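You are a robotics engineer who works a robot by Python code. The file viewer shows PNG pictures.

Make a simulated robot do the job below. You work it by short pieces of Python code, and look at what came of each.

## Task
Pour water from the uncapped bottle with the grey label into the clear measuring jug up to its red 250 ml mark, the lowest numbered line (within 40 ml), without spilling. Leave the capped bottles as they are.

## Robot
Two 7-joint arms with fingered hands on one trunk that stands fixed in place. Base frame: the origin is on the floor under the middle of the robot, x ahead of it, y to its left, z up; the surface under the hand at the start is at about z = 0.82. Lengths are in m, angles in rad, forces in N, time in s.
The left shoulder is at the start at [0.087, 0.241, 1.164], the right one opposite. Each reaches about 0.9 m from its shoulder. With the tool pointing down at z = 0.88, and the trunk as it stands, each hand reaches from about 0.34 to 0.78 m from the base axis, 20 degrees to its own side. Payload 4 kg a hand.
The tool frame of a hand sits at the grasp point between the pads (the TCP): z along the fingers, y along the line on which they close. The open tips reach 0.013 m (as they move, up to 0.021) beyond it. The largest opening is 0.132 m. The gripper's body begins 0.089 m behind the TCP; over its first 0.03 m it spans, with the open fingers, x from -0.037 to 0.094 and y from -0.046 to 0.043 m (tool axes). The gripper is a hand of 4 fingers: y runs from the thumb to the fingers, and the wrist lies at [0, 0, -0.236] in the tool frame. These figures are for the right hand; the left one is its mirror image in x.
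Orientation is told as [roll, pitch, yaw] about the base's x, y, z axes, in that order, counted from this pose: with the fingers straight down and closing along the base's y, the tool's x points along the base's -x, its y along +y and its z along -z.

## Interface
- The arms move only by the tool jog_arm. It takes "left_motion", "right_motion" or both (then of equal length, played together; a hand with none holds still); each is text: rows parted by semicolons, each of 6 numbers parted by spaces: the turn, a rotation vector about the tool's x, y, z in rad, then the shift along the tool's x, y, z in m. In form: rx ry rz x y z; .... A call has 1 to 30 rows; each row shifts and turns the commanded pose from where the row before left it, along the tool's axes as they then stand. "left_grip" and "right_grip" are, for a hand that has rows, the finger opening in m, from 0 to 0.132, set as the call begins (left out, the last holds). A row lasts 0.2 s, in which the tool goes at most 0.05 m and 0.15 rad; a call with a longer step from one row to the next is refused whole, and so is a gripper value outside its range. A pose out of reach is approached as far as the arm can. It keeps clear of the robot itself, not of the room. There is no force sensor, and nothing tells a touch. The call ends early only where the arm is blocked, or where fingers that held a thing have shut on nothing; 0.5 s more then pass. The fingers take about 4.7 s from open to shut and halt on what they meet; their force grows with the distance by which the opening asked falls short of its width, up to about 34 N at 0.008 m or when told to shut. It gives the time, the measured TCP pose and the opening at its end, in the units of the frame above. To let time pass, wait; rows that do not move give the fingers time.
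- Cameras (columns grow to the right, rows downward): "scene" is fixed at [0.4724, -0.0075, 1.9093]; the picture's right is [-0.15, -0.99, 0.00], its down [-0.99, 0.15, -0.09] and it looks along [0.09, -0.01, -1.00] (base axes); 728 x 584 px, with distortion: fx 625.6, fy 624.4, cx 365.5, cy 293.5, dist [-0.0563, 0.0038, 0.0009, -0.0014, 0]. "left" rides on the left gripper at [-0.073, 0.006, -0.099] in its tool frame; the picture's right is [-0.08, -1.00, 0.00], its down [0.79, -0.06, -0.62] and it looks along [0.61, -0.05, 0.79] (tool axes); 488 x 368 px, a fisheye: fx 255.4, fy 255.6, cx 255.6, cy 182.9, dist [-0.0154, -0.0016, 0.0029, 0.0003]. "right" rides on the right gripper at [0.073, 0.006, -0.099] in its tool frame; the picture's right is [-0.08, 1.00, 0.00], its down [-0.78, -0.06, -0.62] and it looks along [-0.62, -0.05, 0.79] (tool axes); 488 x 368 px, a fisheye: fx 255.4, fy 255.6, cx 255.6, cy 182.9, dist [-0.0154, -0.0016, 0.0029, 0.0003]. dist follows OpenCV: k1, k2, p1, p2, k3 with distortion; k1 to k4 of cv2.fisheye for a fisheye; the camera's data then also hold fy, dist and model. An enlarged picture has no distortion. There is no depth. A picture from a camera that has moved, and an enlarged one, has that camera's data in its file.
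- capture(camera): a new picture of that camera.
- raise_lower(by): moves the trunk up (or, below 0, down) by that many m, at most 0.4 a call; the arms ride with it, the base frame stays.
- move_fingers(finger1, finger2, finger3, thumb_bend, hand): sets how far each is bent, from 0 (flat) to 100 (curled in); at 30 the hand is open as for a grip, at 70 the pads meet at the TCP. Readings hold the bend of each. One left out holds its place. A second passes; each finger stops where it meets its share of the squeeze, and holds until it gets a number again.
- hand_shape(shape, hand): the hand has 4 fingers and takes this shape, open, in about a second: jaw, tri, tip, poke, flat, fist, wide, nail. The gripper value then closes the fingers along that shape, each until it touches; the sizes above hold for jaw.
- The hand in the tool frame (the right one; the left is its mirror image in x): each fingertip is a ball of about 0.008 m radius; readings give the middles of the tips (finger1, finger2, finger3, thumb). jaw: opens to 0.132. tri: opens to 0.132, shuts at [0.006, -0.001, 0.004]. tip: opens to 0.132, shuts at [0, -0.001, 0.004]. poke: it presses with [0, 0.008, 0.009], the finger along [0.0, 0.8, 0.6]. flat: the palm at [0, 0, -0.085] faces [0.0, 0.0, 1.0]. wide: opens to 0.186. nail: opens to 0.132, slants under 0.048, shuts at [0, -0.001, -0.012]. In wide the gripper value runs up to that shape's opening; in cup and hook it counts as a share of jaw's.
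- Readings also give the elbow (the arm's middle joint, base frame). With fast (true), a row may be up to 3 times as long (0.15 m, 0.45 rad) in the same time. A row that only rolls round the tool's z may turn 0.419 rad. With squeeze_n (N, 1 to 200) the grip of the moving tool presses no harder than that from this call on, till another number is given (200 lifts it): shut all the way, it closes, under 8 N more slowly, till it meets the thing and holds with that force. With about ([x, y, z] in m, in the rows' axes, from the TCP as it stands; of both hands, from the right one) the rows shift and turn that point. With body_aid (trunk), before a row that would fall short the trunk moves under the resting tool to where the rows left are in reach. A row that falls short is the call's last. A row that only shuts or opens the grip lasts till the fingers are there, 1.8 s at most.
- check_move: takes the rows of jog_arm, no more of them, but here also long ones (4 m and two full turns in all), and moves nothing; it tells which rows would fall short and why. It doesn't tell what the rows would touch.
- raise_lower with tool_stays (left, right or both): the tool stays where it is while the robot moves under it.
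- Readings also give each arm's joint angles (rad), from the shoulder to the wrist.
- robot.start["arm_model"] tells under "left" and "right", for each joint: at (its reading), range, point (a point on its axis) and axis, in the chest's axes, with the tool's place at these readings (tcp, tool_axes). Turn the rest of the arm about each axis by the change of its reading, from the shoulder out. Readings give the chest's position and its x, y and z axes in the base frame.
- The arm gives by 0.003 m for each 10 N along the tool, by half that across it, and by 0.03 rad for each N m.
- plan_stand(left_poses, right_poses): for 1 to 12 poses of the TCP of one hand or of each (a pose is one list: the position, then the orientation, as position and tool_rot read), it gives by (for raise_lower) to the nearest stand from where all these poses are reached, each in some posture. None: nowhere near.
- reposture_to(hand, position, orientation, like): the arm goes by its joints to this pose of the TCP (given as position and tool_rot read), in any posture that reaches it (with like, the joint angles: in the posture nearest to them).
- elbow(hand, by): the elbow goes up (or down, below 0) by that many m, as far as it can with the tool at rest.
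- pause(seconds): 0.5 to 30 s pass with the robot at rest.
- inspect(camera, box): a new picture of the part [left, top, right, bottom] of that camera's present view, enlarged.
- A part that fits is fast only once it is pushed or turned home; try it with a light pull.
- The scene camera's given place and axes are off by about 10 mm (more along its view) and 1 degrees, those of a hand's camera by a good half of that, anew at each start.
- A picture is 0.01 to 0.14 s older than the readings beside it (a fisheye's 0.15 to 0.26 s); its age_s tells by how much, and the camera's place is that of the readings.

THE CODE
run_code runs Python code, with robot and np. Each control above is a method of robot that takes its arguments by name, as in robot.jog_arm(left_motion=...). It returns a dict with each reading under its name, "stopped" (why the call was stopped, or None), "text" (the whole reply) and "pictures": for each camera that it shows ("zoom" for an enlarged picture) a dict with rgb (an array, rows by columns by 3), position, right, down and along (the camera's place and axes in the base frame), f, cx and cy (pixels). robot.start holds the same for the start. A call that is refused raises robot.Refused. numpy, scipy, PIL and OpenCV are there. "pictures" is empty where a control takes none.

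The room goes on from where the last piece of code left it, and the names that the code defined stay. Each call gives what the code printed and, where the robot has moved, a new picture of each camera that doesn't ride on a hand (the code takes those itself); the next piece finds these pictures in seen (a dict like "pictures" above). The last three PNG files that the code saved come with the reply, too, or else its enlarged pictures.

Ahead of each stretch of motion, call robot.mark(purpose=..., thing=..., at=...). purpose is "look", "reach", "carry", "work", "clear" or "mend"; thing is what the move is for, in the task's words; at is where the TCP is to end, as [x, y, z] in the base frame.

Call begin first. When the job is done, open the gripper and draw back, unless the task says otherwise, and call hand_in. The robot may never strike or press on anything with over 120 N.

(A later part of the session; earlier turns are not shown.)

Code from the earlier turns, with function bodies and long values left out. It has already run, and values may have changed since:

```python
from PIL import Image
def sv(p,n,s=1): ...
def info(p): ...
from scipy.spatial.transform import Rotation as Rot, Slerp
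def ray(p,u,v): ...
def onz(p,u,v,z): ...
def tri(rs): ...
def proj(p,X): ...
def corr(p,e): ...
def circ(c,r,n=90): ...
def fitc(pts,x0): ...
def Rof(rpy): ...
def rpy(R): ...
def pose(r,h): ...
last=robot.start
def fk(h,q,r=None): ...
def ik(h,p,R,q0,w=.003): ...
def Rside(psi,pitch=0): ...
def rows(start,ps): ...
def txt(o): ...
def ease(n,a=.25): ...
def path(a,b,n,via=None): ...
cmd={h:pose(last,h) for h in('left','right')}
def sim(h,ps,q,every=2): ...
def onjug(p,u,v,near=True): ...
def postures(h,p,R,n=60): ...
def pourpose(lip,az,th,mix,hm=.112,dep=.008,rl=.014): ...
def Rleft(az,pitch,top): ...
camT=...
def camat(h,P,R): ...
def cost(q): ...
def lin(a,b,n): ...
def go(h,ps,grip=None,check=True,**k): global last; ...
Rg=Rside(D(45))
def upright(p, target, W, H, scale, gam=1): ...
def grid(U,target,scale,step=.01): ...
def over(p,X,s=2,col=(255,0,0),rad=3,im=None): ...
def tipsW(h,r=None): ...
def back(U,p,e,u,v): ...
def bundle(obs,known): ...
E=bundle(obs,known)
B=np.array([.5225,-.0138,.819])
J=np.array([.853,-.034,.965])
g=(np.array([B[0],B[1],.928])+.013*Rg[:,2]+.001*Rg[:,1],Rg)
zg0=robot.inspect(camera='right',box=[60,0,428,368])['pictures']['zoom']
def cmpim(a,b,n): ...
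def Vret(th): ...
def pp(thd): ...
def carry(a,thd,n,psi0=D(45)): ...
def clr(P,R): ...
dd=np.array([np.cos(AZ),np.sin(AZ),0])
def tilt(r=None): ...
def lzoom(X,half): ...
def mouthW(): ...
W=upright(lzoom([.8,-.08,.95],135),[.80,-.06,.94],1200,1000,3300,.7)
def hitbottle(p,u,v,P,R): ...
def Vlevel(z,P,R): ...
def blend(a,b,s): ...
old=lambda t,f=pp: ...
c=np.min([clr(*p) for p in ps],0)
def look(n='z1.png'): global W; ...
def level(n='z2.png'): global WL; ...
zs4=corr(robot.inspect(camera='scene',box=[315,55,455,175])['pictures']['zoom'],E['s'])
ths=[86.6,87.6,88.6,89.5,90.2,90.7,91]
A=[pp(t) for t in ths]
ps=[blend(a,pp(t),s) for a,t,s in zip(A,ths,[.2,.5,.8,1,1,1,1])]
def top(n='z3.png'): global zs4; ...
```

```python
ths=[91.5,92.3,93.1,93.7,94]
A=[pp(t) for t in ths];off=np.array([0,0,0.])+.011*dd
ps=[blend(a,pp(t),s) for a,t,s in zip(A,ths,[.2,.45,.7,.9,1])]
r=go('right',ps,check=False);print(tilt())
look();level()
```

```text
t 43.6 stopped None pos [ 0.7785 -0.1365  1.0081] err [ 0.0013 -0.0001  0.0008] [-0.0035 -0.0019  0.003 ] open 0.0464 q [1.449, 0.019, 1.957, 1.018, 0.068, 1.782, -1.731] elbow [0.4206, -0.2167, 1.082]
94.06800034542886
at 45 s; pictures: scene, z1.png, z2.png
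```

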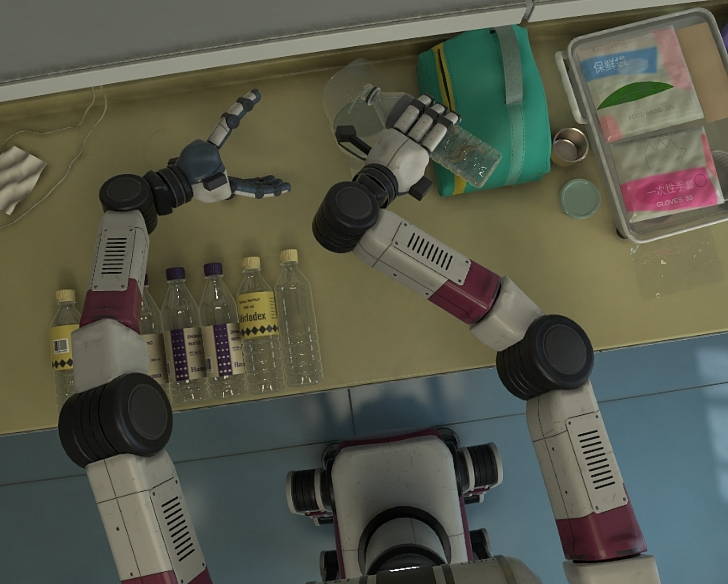

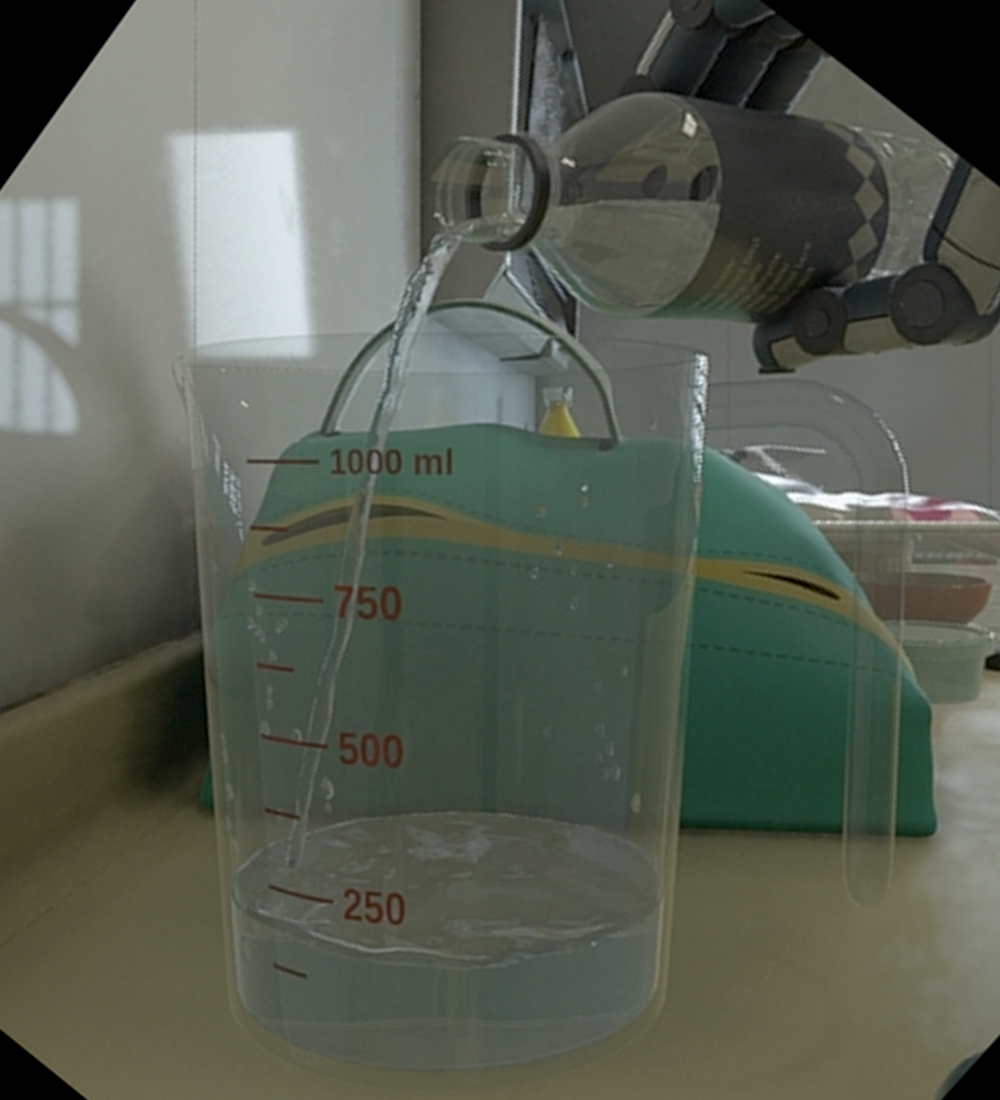

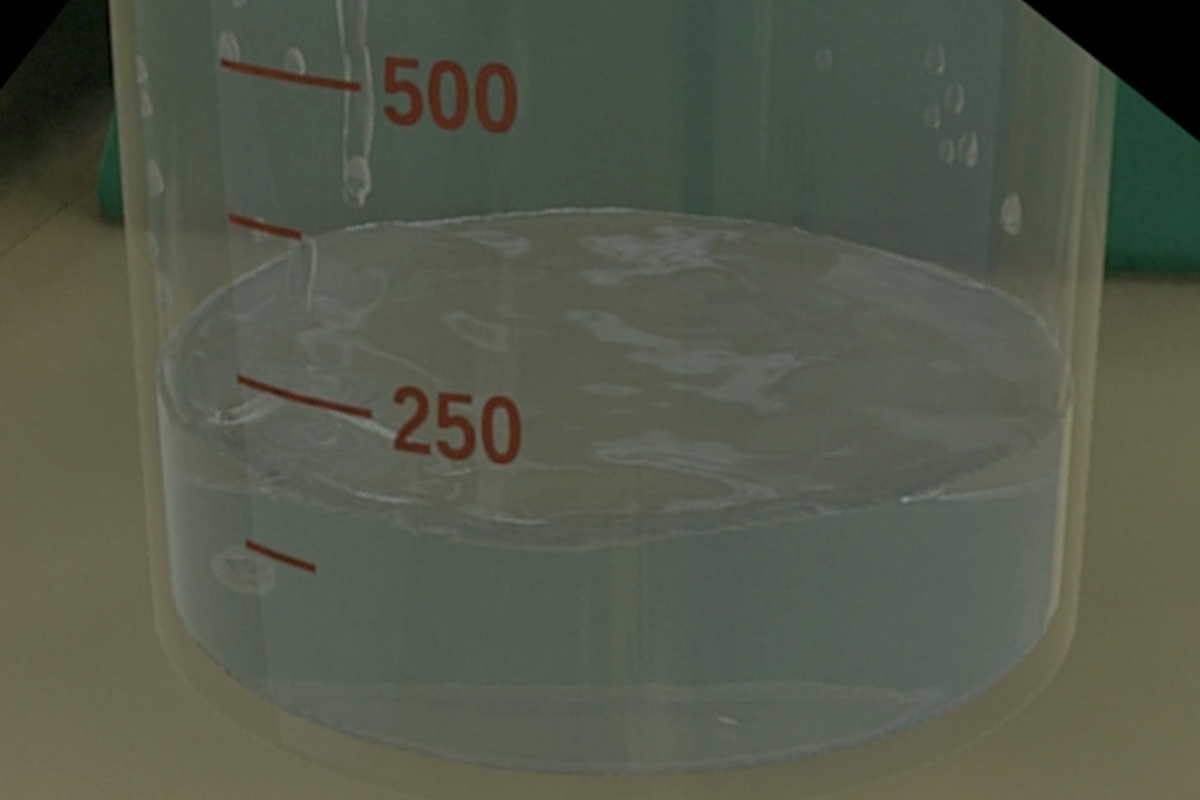

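```python
look();level()
```

```text
at 49 s; pictures: z1.png, z2.png
```

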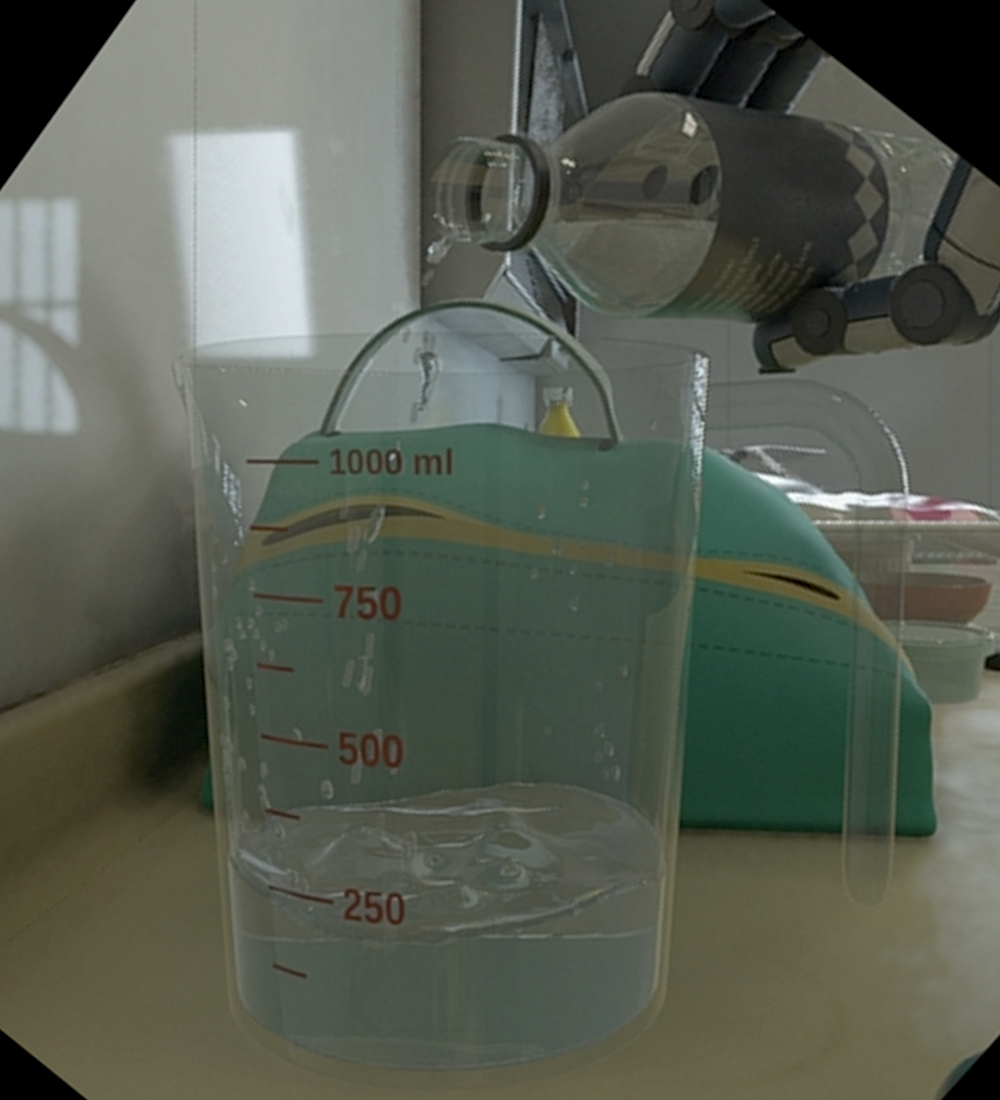

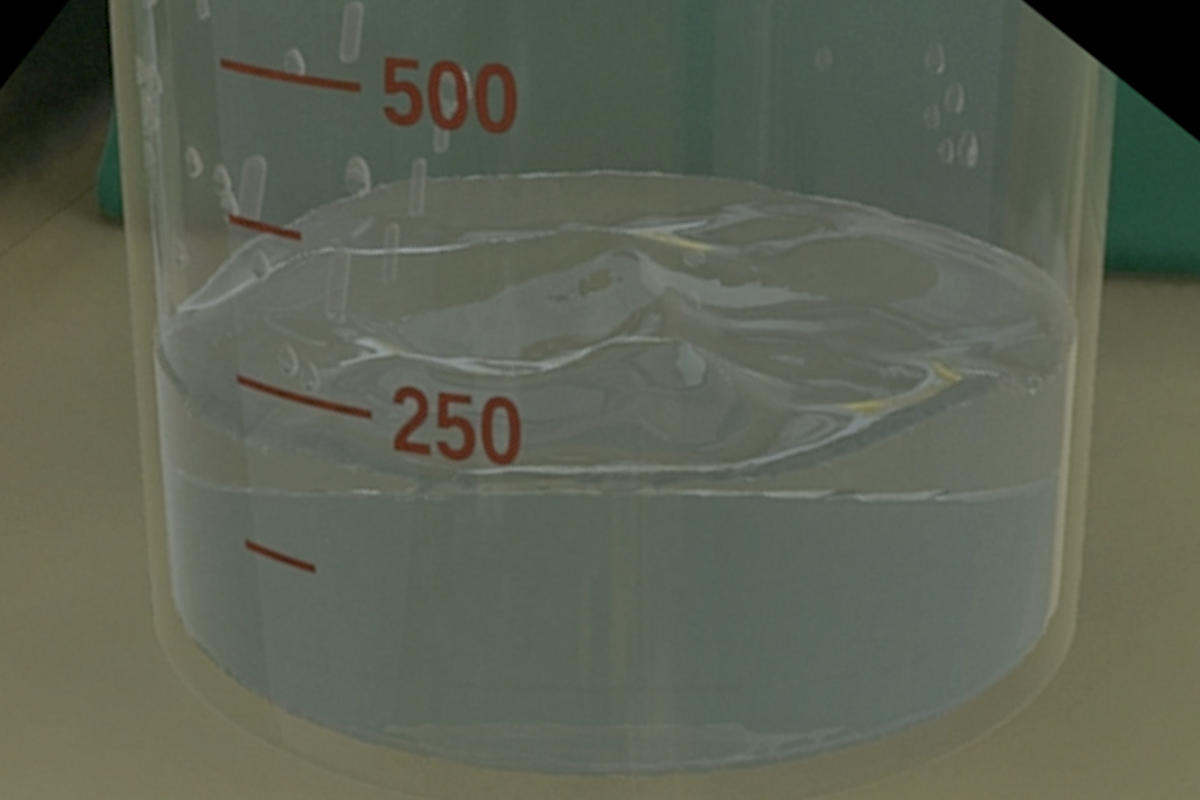

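```python
r=go('right',[pp(t) for t in (94.4,94.9,95.3)],check=False);print(tilt())
robot.pause(seconds=1.5)
look();level()
```

```text
t 53.5 stopped None pos [ 0.7773 -0.1372  1.0108] err [-0.0001 -0.001   0.0013] [-0.0038  0.0054  0.0006] open 0.0463 q [1.445, 0.003, 1.983, 1.0, 0.045, 1.791, -1.77] elbow [0.4215, -0.2117, 1.0823]
95.67228217179516
at 56 s; pictures: scene, z1.png, z2.png
```

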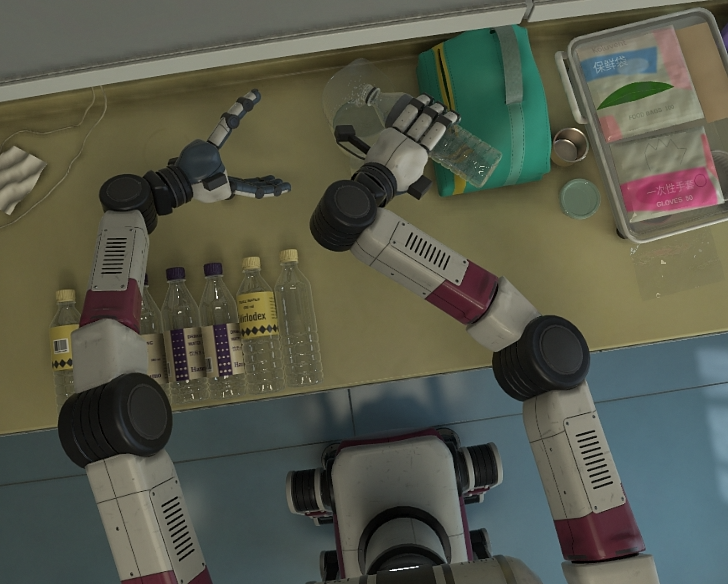

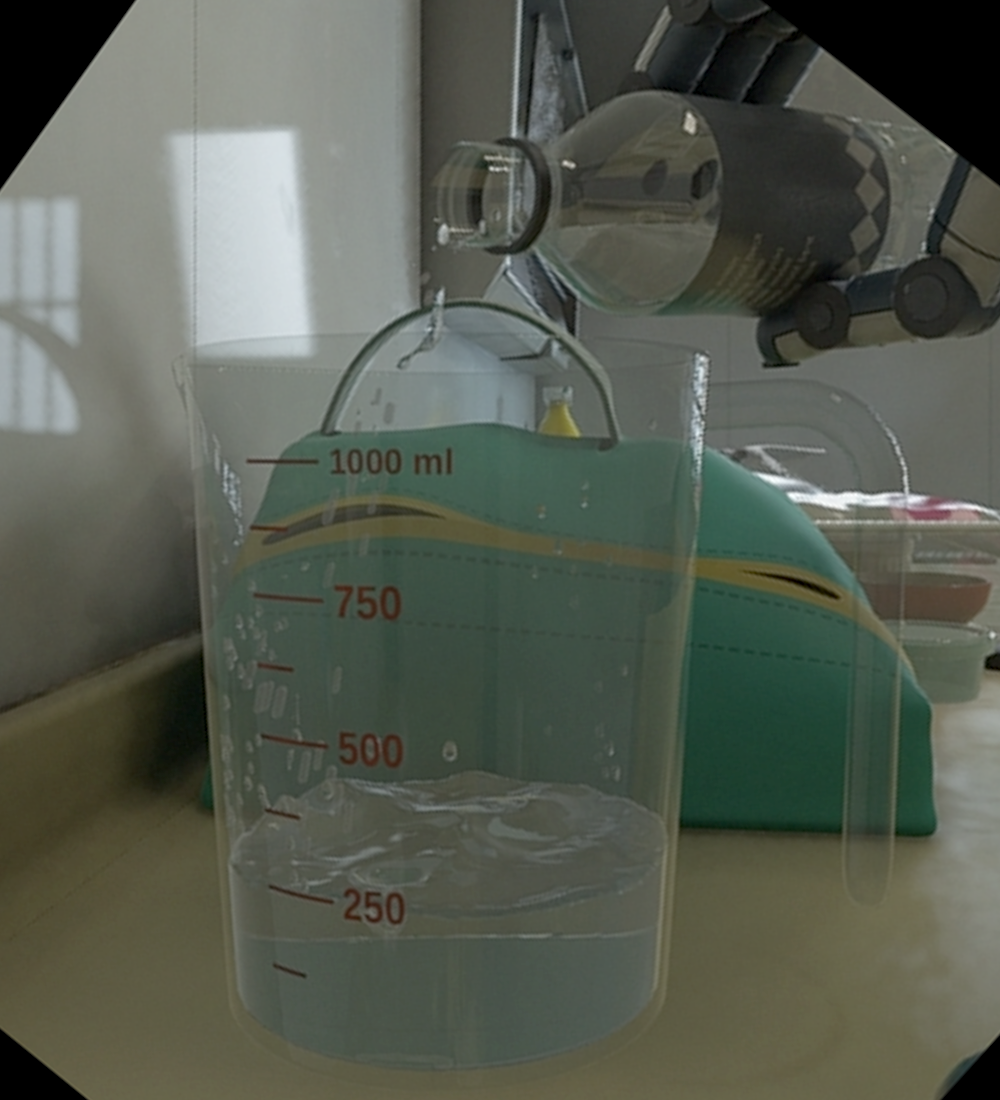

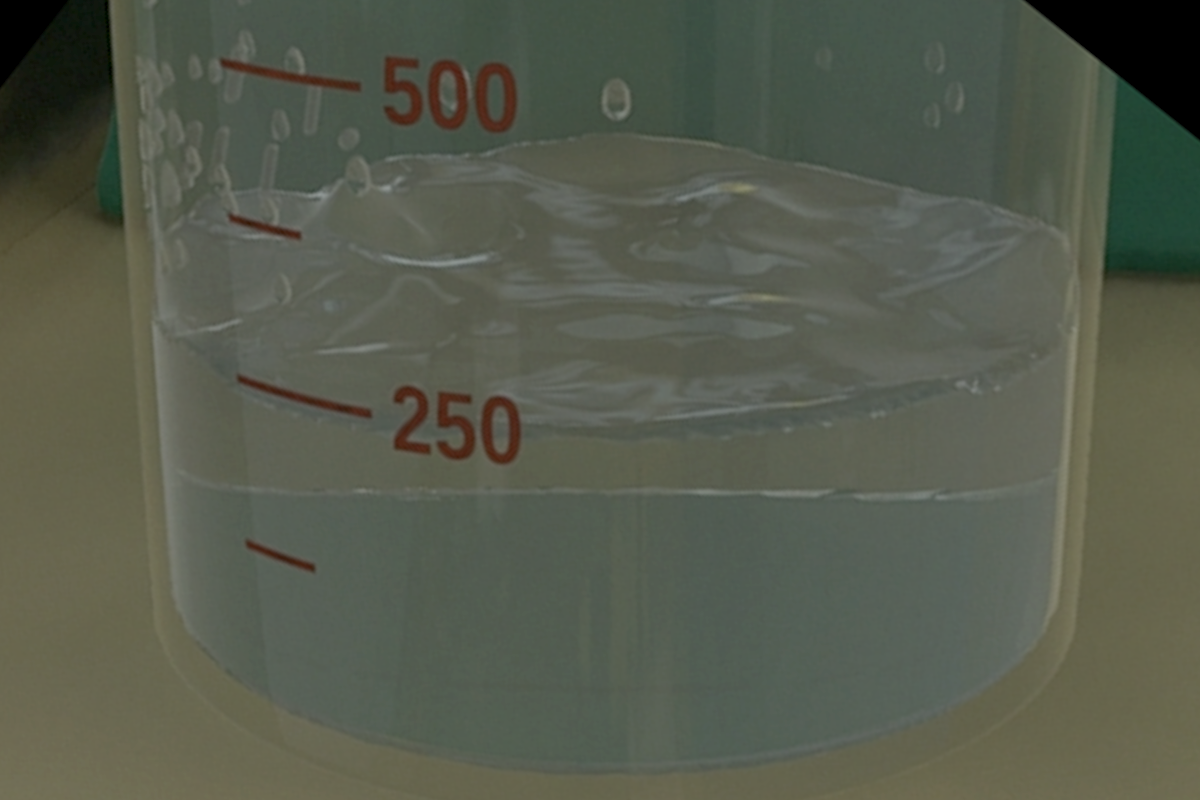

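```python
ths=[94,91.5,88,84,80,76,72,68.5,65.5,63.2,62]
A=[pp(t) for t in ths];off=np.array([0,0,.009])+.004*dd
ps=[blend(a,pp(t),min(1,(95.3-t)/14)) for a,t in zip(A,ths)]
c=np.min([clr(*p) for p in ps],0);print(c)
r=go('right',ps,check=False);print(tilt())
look();level();top()
```

```text
[0.016 0.038 0.018 0.054 0.093]
t 62.3 stopped None pos [ 0.7775 -0.1382  0.9825] err [ 0.0013 -0.0008  0.0009] [-0.0042 -0.0019 -0.0005] open 0.0463 q [1.237, 0.187, 2.075, 1.367, -0.101, 1.613, -1.293] elbow [0.3969, -0.2799, 1.0188]
62.0969553771289
at 62 s; pictures: scene, z1.png, z2.png, z3.png
```

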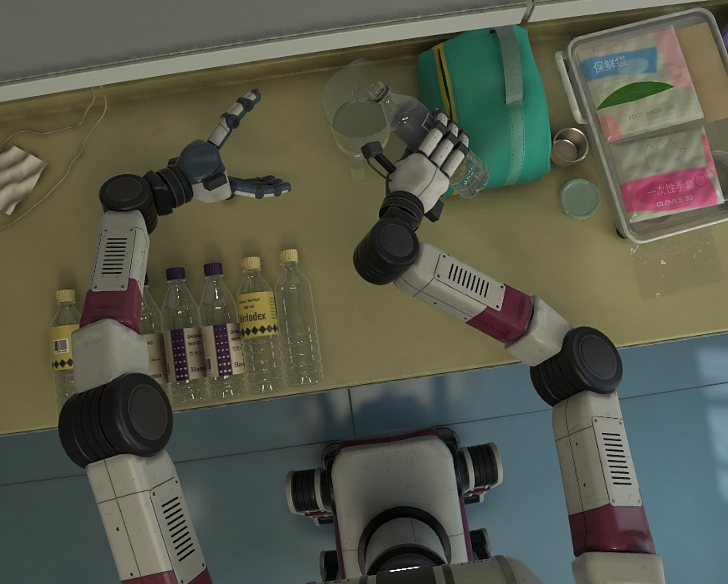

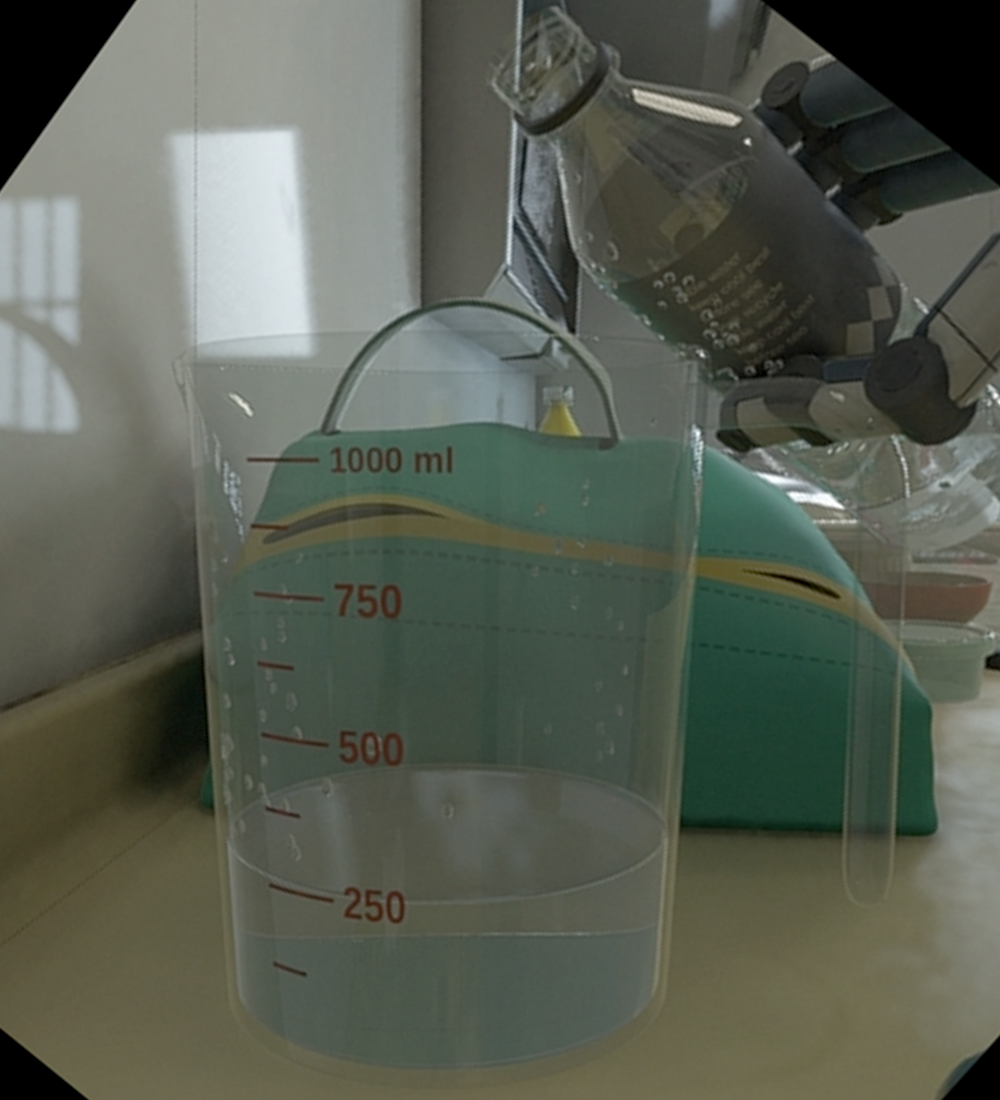

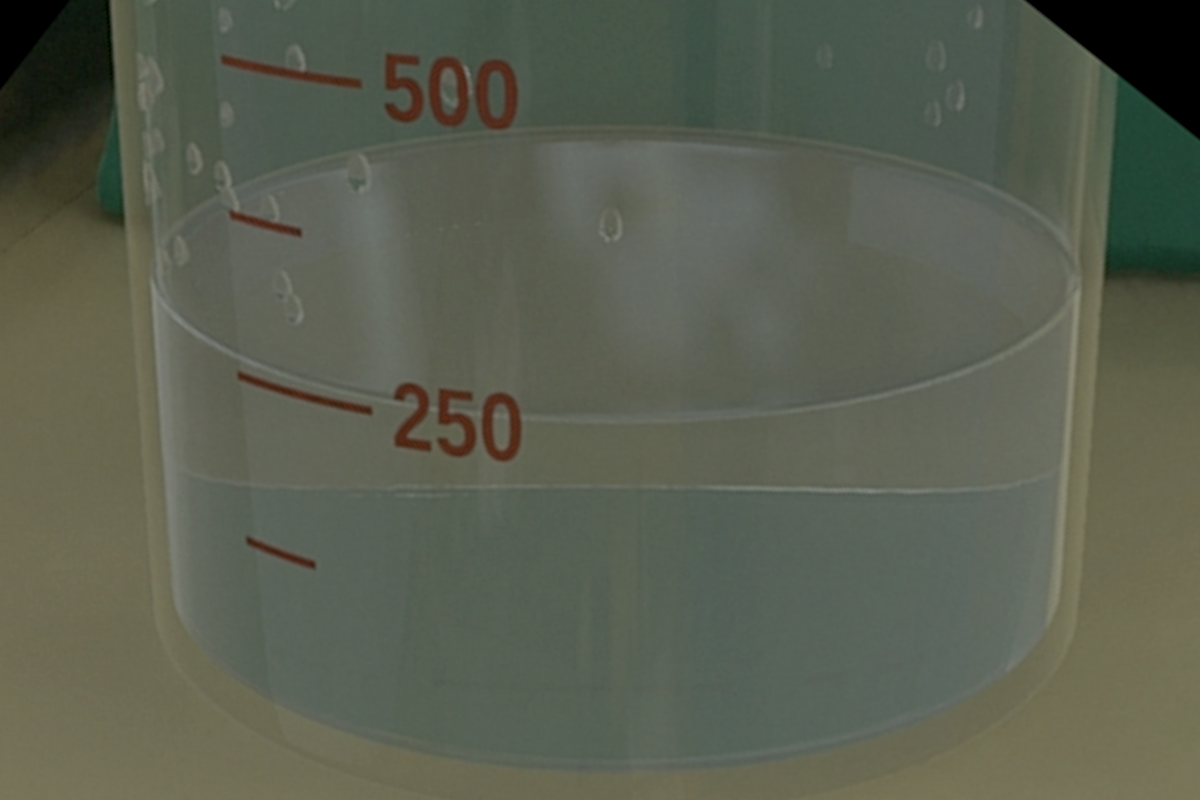

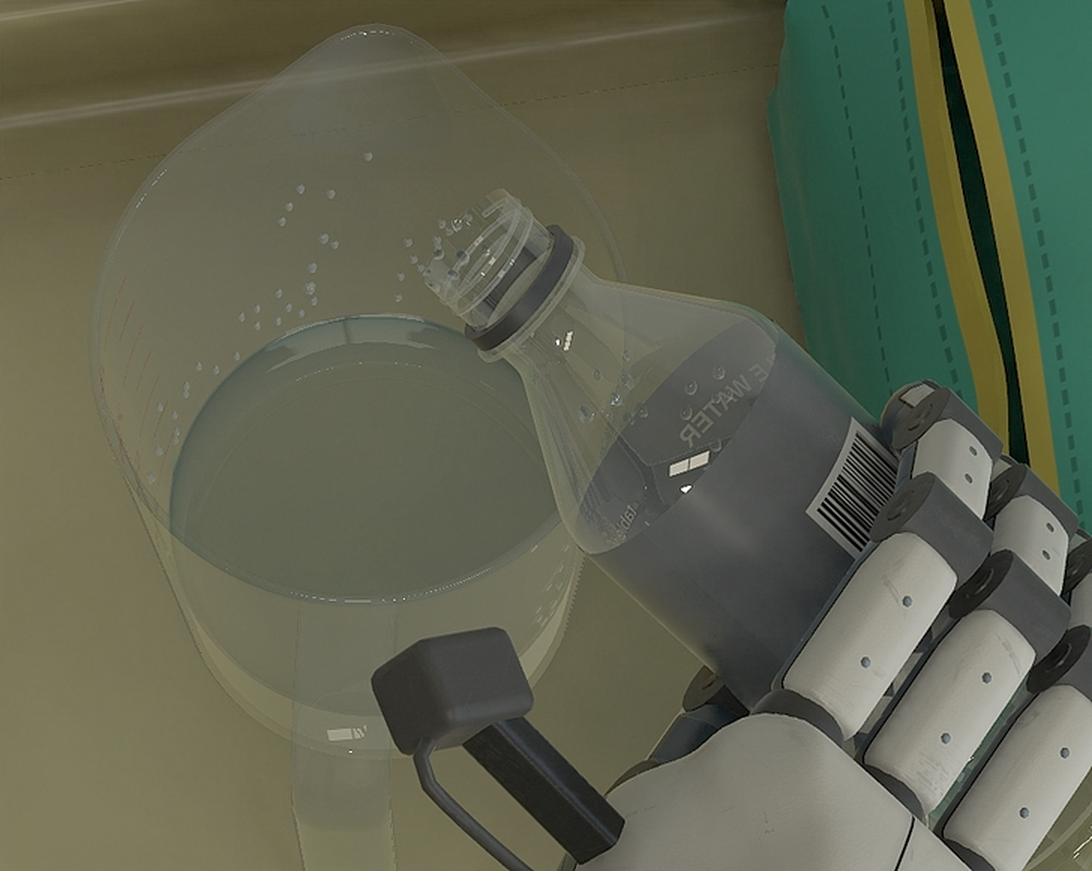

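```python
zg3=robot.inspect(camera='right',box=[60,0,428,368])['pictures']['zoom'];cmpim(zg0,zg3,'z1.png')
def intool(p):
    q=dict(p);q['position']=camT['right'][0];q['right'],q['down'],q['along']=camT['right'][1].T;return corr(q,E['r'])
def rings(x):
    Rb=Rot.from_rotvec([0,x[3],x[4]]).as_matrix();a=np.linspace(0,2*np.pi,60)
    return np.vstack([x[:3]+np.stack([0*a+z-.9283,r*np.cos(a),r*np.sin(a)],1)@Rb.T for z,r in((.9862,.0314),(.912,.0318),(.824,.029))])
def gm(p):return {**p,'rgb':(255*(p['rgb']/255)**.65).astype(np.uint8)}
x0=np.array([0,-.002,-.0135,0,0])
Image.fromarray(over(intool(gm(zg0)),rings(x0),rad=1)).save('z2.png')
Image.fromarray(over(intool(gm(zg3)),rings(x0),rad=1)).save('z3.png')
P,R=pose(last,'right')
m=tri([ray(W,531,49),ray(zs4,462/1.5,229/1.5)]);print(m,R.T@(m[0]-P),last['right_fingertips'])
```

```text
(array([ 0.8368, -0.0541,  1.045 ]), [0.0029, 0.0029]) [ 0.1191 -0.0011 -0.0173] [[0.0231, 0.0281, 0.005], [-0.0005, 0.0283, 0.0053], [-0.0232, 0.0278, 0.0052], [0.0, -0.0343, 0.0031]]
at 62 s; pictures: z1.png, z2.png, z3.png
```

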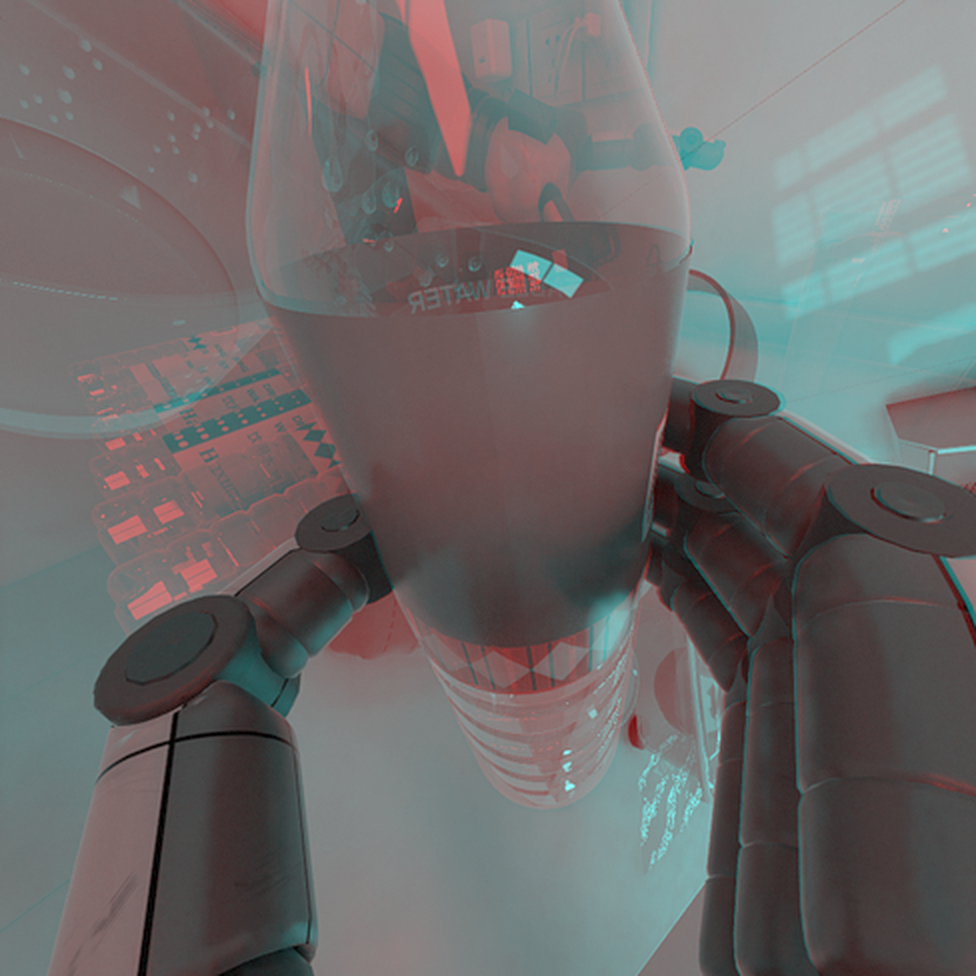

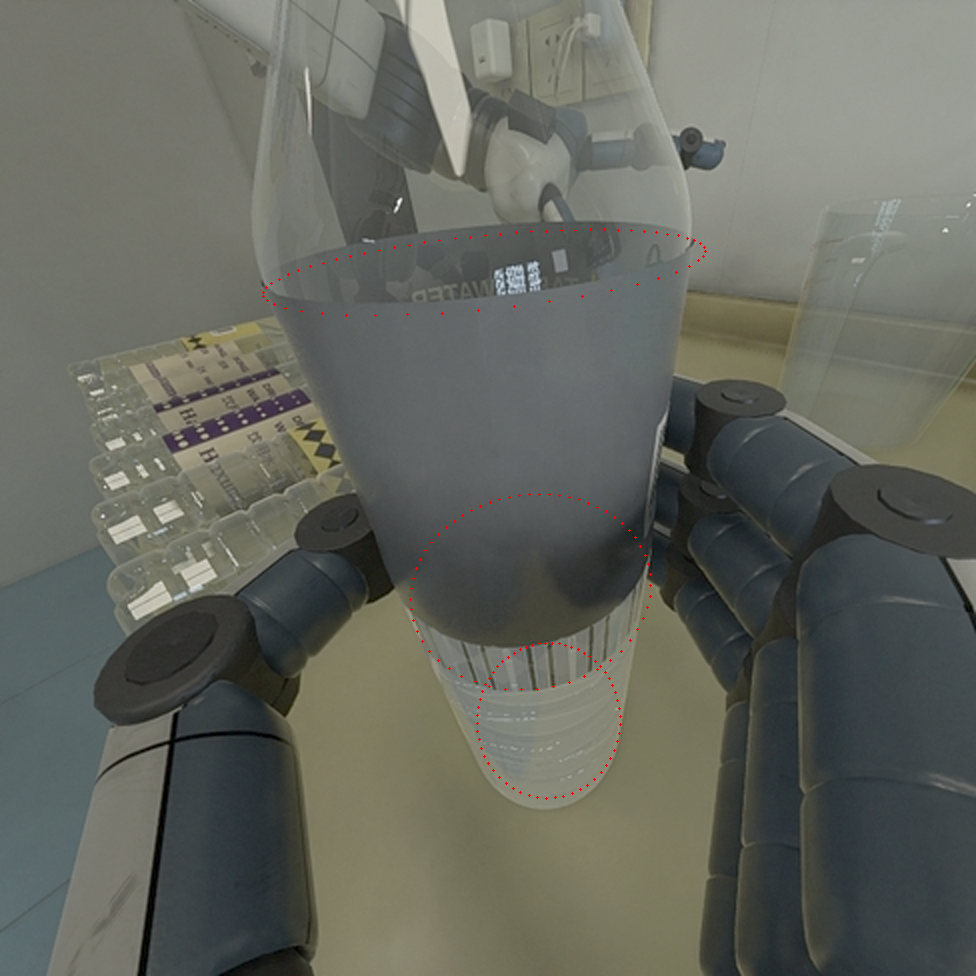

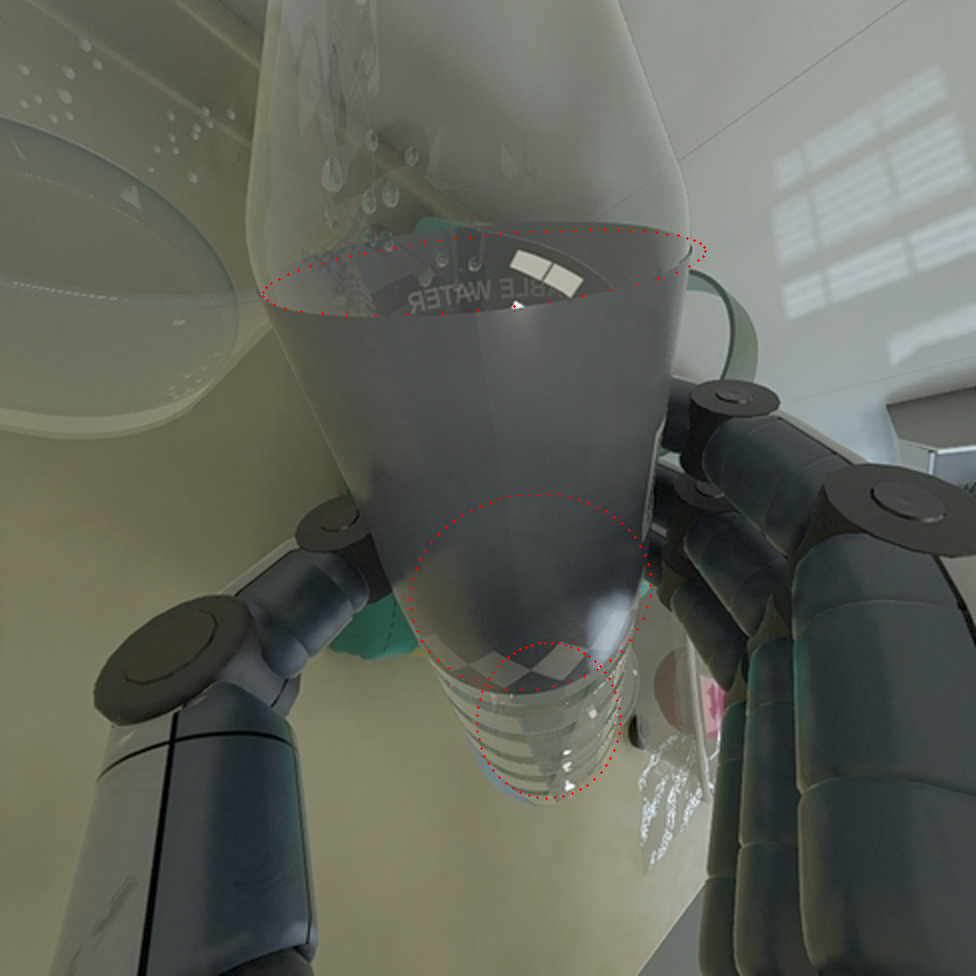

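```python
up2=(g[0]+[.004,-.003,.03],Rg)
dense=carry(up2,62,300)[::-1]+lin(up2,(g[0]+[0,0,-.0003],Rg),60)
dense=[cmd['right']]+dense
Pd=np.array([p for p,_ in dense]);dr=[Rot.from_matrix(dense[i][1].T@dense[i+1][1]).magnitude() for i in range(len(dense)-1)]
wgt=np.r_[np.ones(len(dense)-61),np.linspace(1,2.5,60)]
L=np.r_[0,np.cumsum(np.hypot(np.linalg.norm(np.diff(Pd,axis=0),axis=1),.12*np.array(dr))*wgt)]
ps=[dense[min(len(dense)-1,np.searchsorted(L,s*L[-1]))] for s in ease(26,.3)]
print(np.min([clr(*p) for p in ps],0),ps[-1][0])
robot.mark(purpose='carry',thing='uncapped bottle with the grey label',at=g[0].round(3).tolist())
r=go('right',ps)
zg4=robot.inspect(camera='right',box=[60,0,428,368])['pictures']['zoom'];cmpim(zg0,zg4,'z1.png')
zs3=robot.inspect(camera='scene',box=[325,265,465,385])['pictures']['zoom']
Image.fromarray(over(corr(zs3,E['s']),np.vstack([tipsW('right'),[B[0],B[1],1.033]]),s=1.5)).save('z2.png')
```

```text
[ 0.022  0.038  0.018  0.055 -0.   ] [ 0.5324 -0.0053  0.9277]
t 67.7 stopped None pos [ 0.5333 -0.0071  0.9282] err [ 0.0009 -0.0018  0.0005] [ 0.0002 -0.      0.0052] open 0.0463 q [0.506, 0.709, 2.175, 2.138, -0.464, 0.323, -0.428] elbow [0.1987, -0.4455, 0.9135]
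at 68 s; pictures: scene, z1.png, z2.png
```

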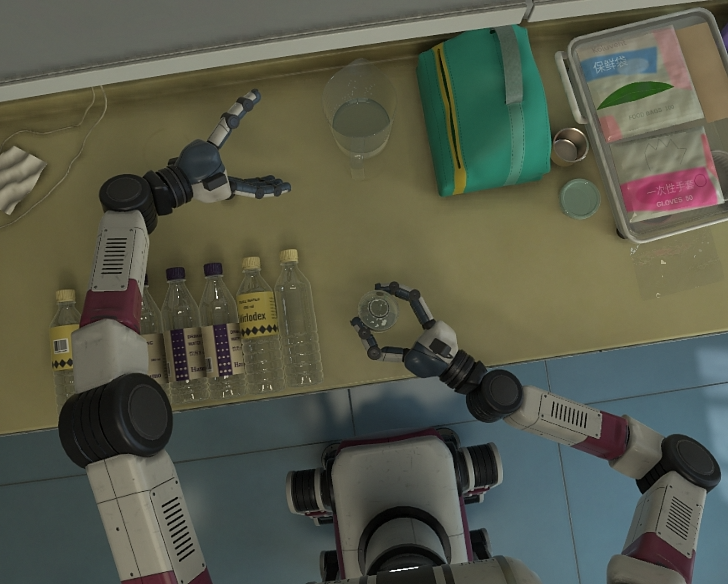

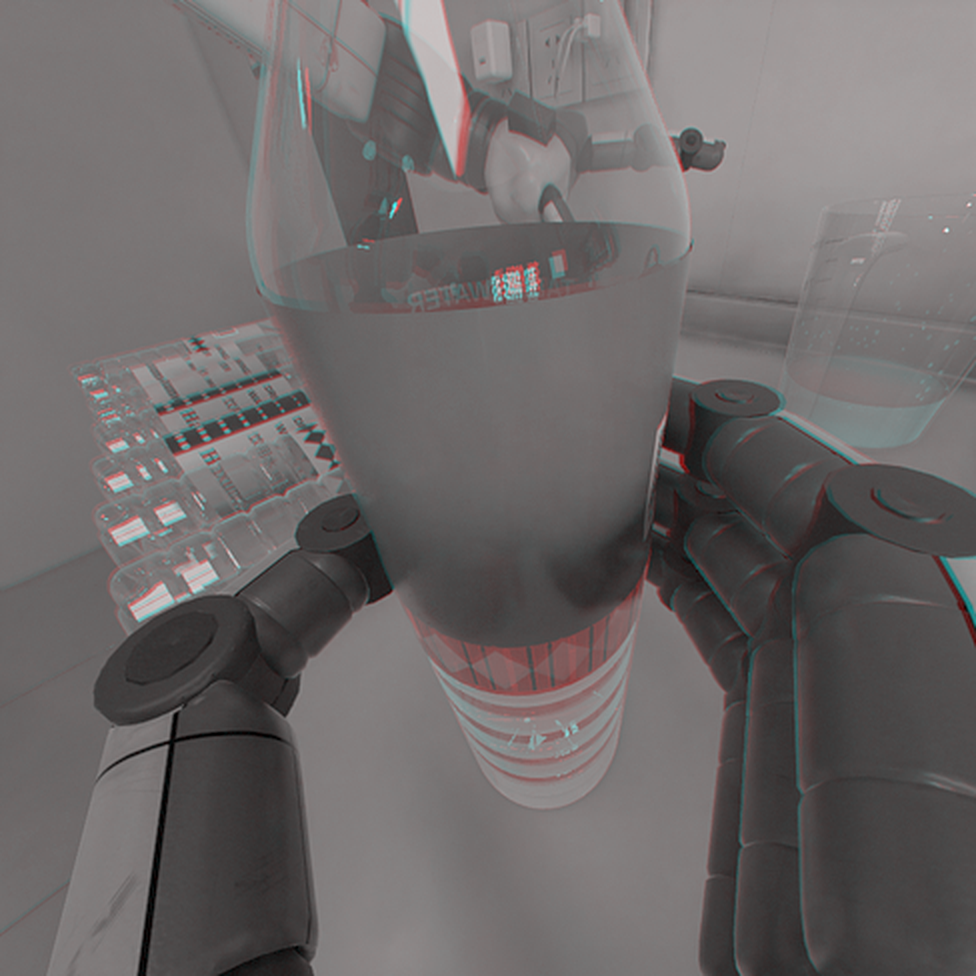

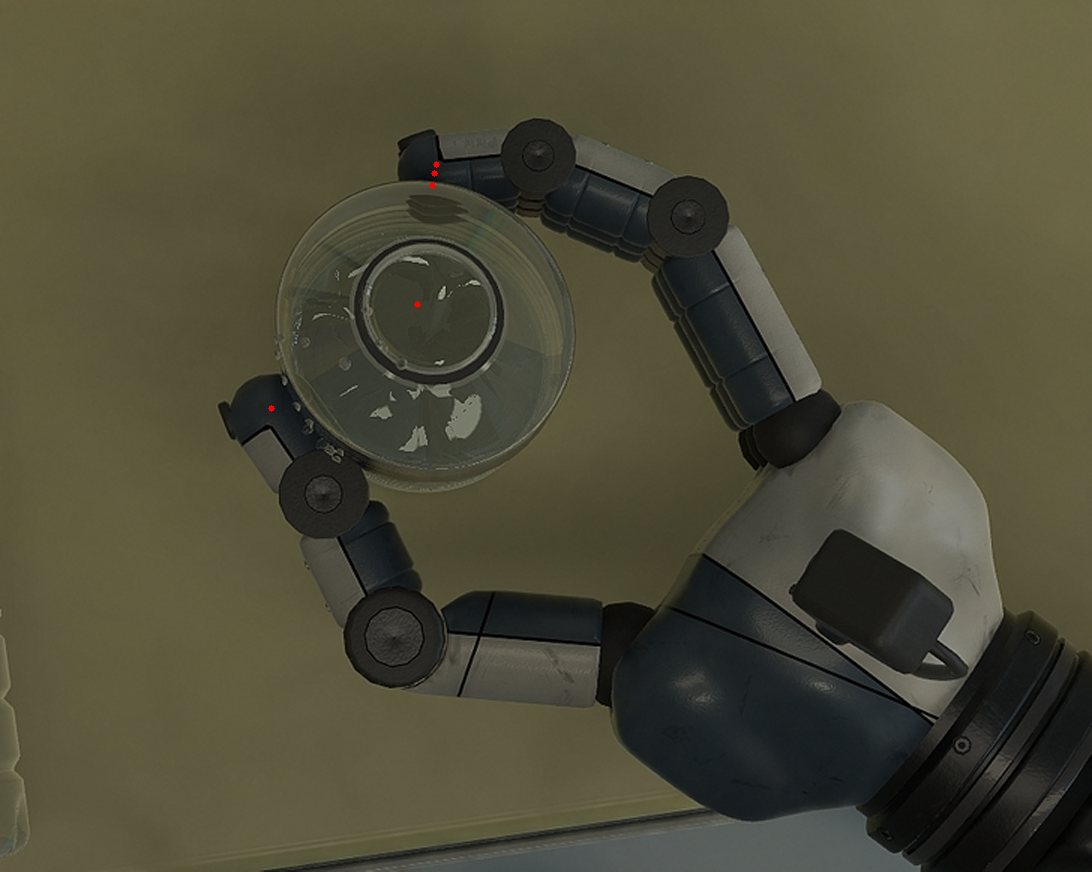

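```python
endR=(np.array([B[0],B[1],.96])-.125*Rg[:,2]+.005*Rg[:,1],Rg)
ps=path(cmd['right'],endR,8,via=[cmd['right'][0]-.07*Rg[:,2]])
assert robot.check_move(right_motion=txt(rows(cmd['right'],ps)))['text'].startswith('every')
robot.mark(purpose='clear',thing='uncapped bottle with the grey label',at=endR[0].round(3).tolist())
r=go('right',[cmd['right']],grip=.132,check=False);print(r['right_fingertips'])
assert r['right_opening']>.085
r=go('right',ps,check=False)
level('z1.png')
zf=robot.inspect(camera='scene',box=[270,45,570,345])['pictures']['zoom'];sv(gm(zf),'z2.png',2)
sv(gm(robot.inspect(camera='right',box=[150,0,480,280])['pictures']['zoom']),'z3.png',2)
```

```text
t 69.4 stopped None pos [ 0.533  -0.0063  0.928 ] err [ 0.0006 -0.001   0.0003] [-0.0021  0.0018  0.0052] open 0.1311 q [0.506, 0.709, 2.173, 2.138, -0.464, 0.323, -0.428] elbow [0.1997, -0.4462, 0.9096]
[[0.0236, 0.0737, 0.0057], [0.0001, 0.0733, 0.0056], [-0.0234, 0.0739, 0.0049], [-0.0003, -0.0744, 0.004]]
t 71.4 stopped None pos [ 0.4377 -0.1069  0.9597] err [ 0.0001 -0.0012 -0.0003] [-0.002   0.002   0.0032] open 0.1315 q [0.01, 1.068, 2.562, 2.47, -0.806, 0.227, -0.052] elbow [0.0874, -0.5368, 0.9823]
at 71 s; pictures: scene, z1.png, z2.png, z3.png
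```

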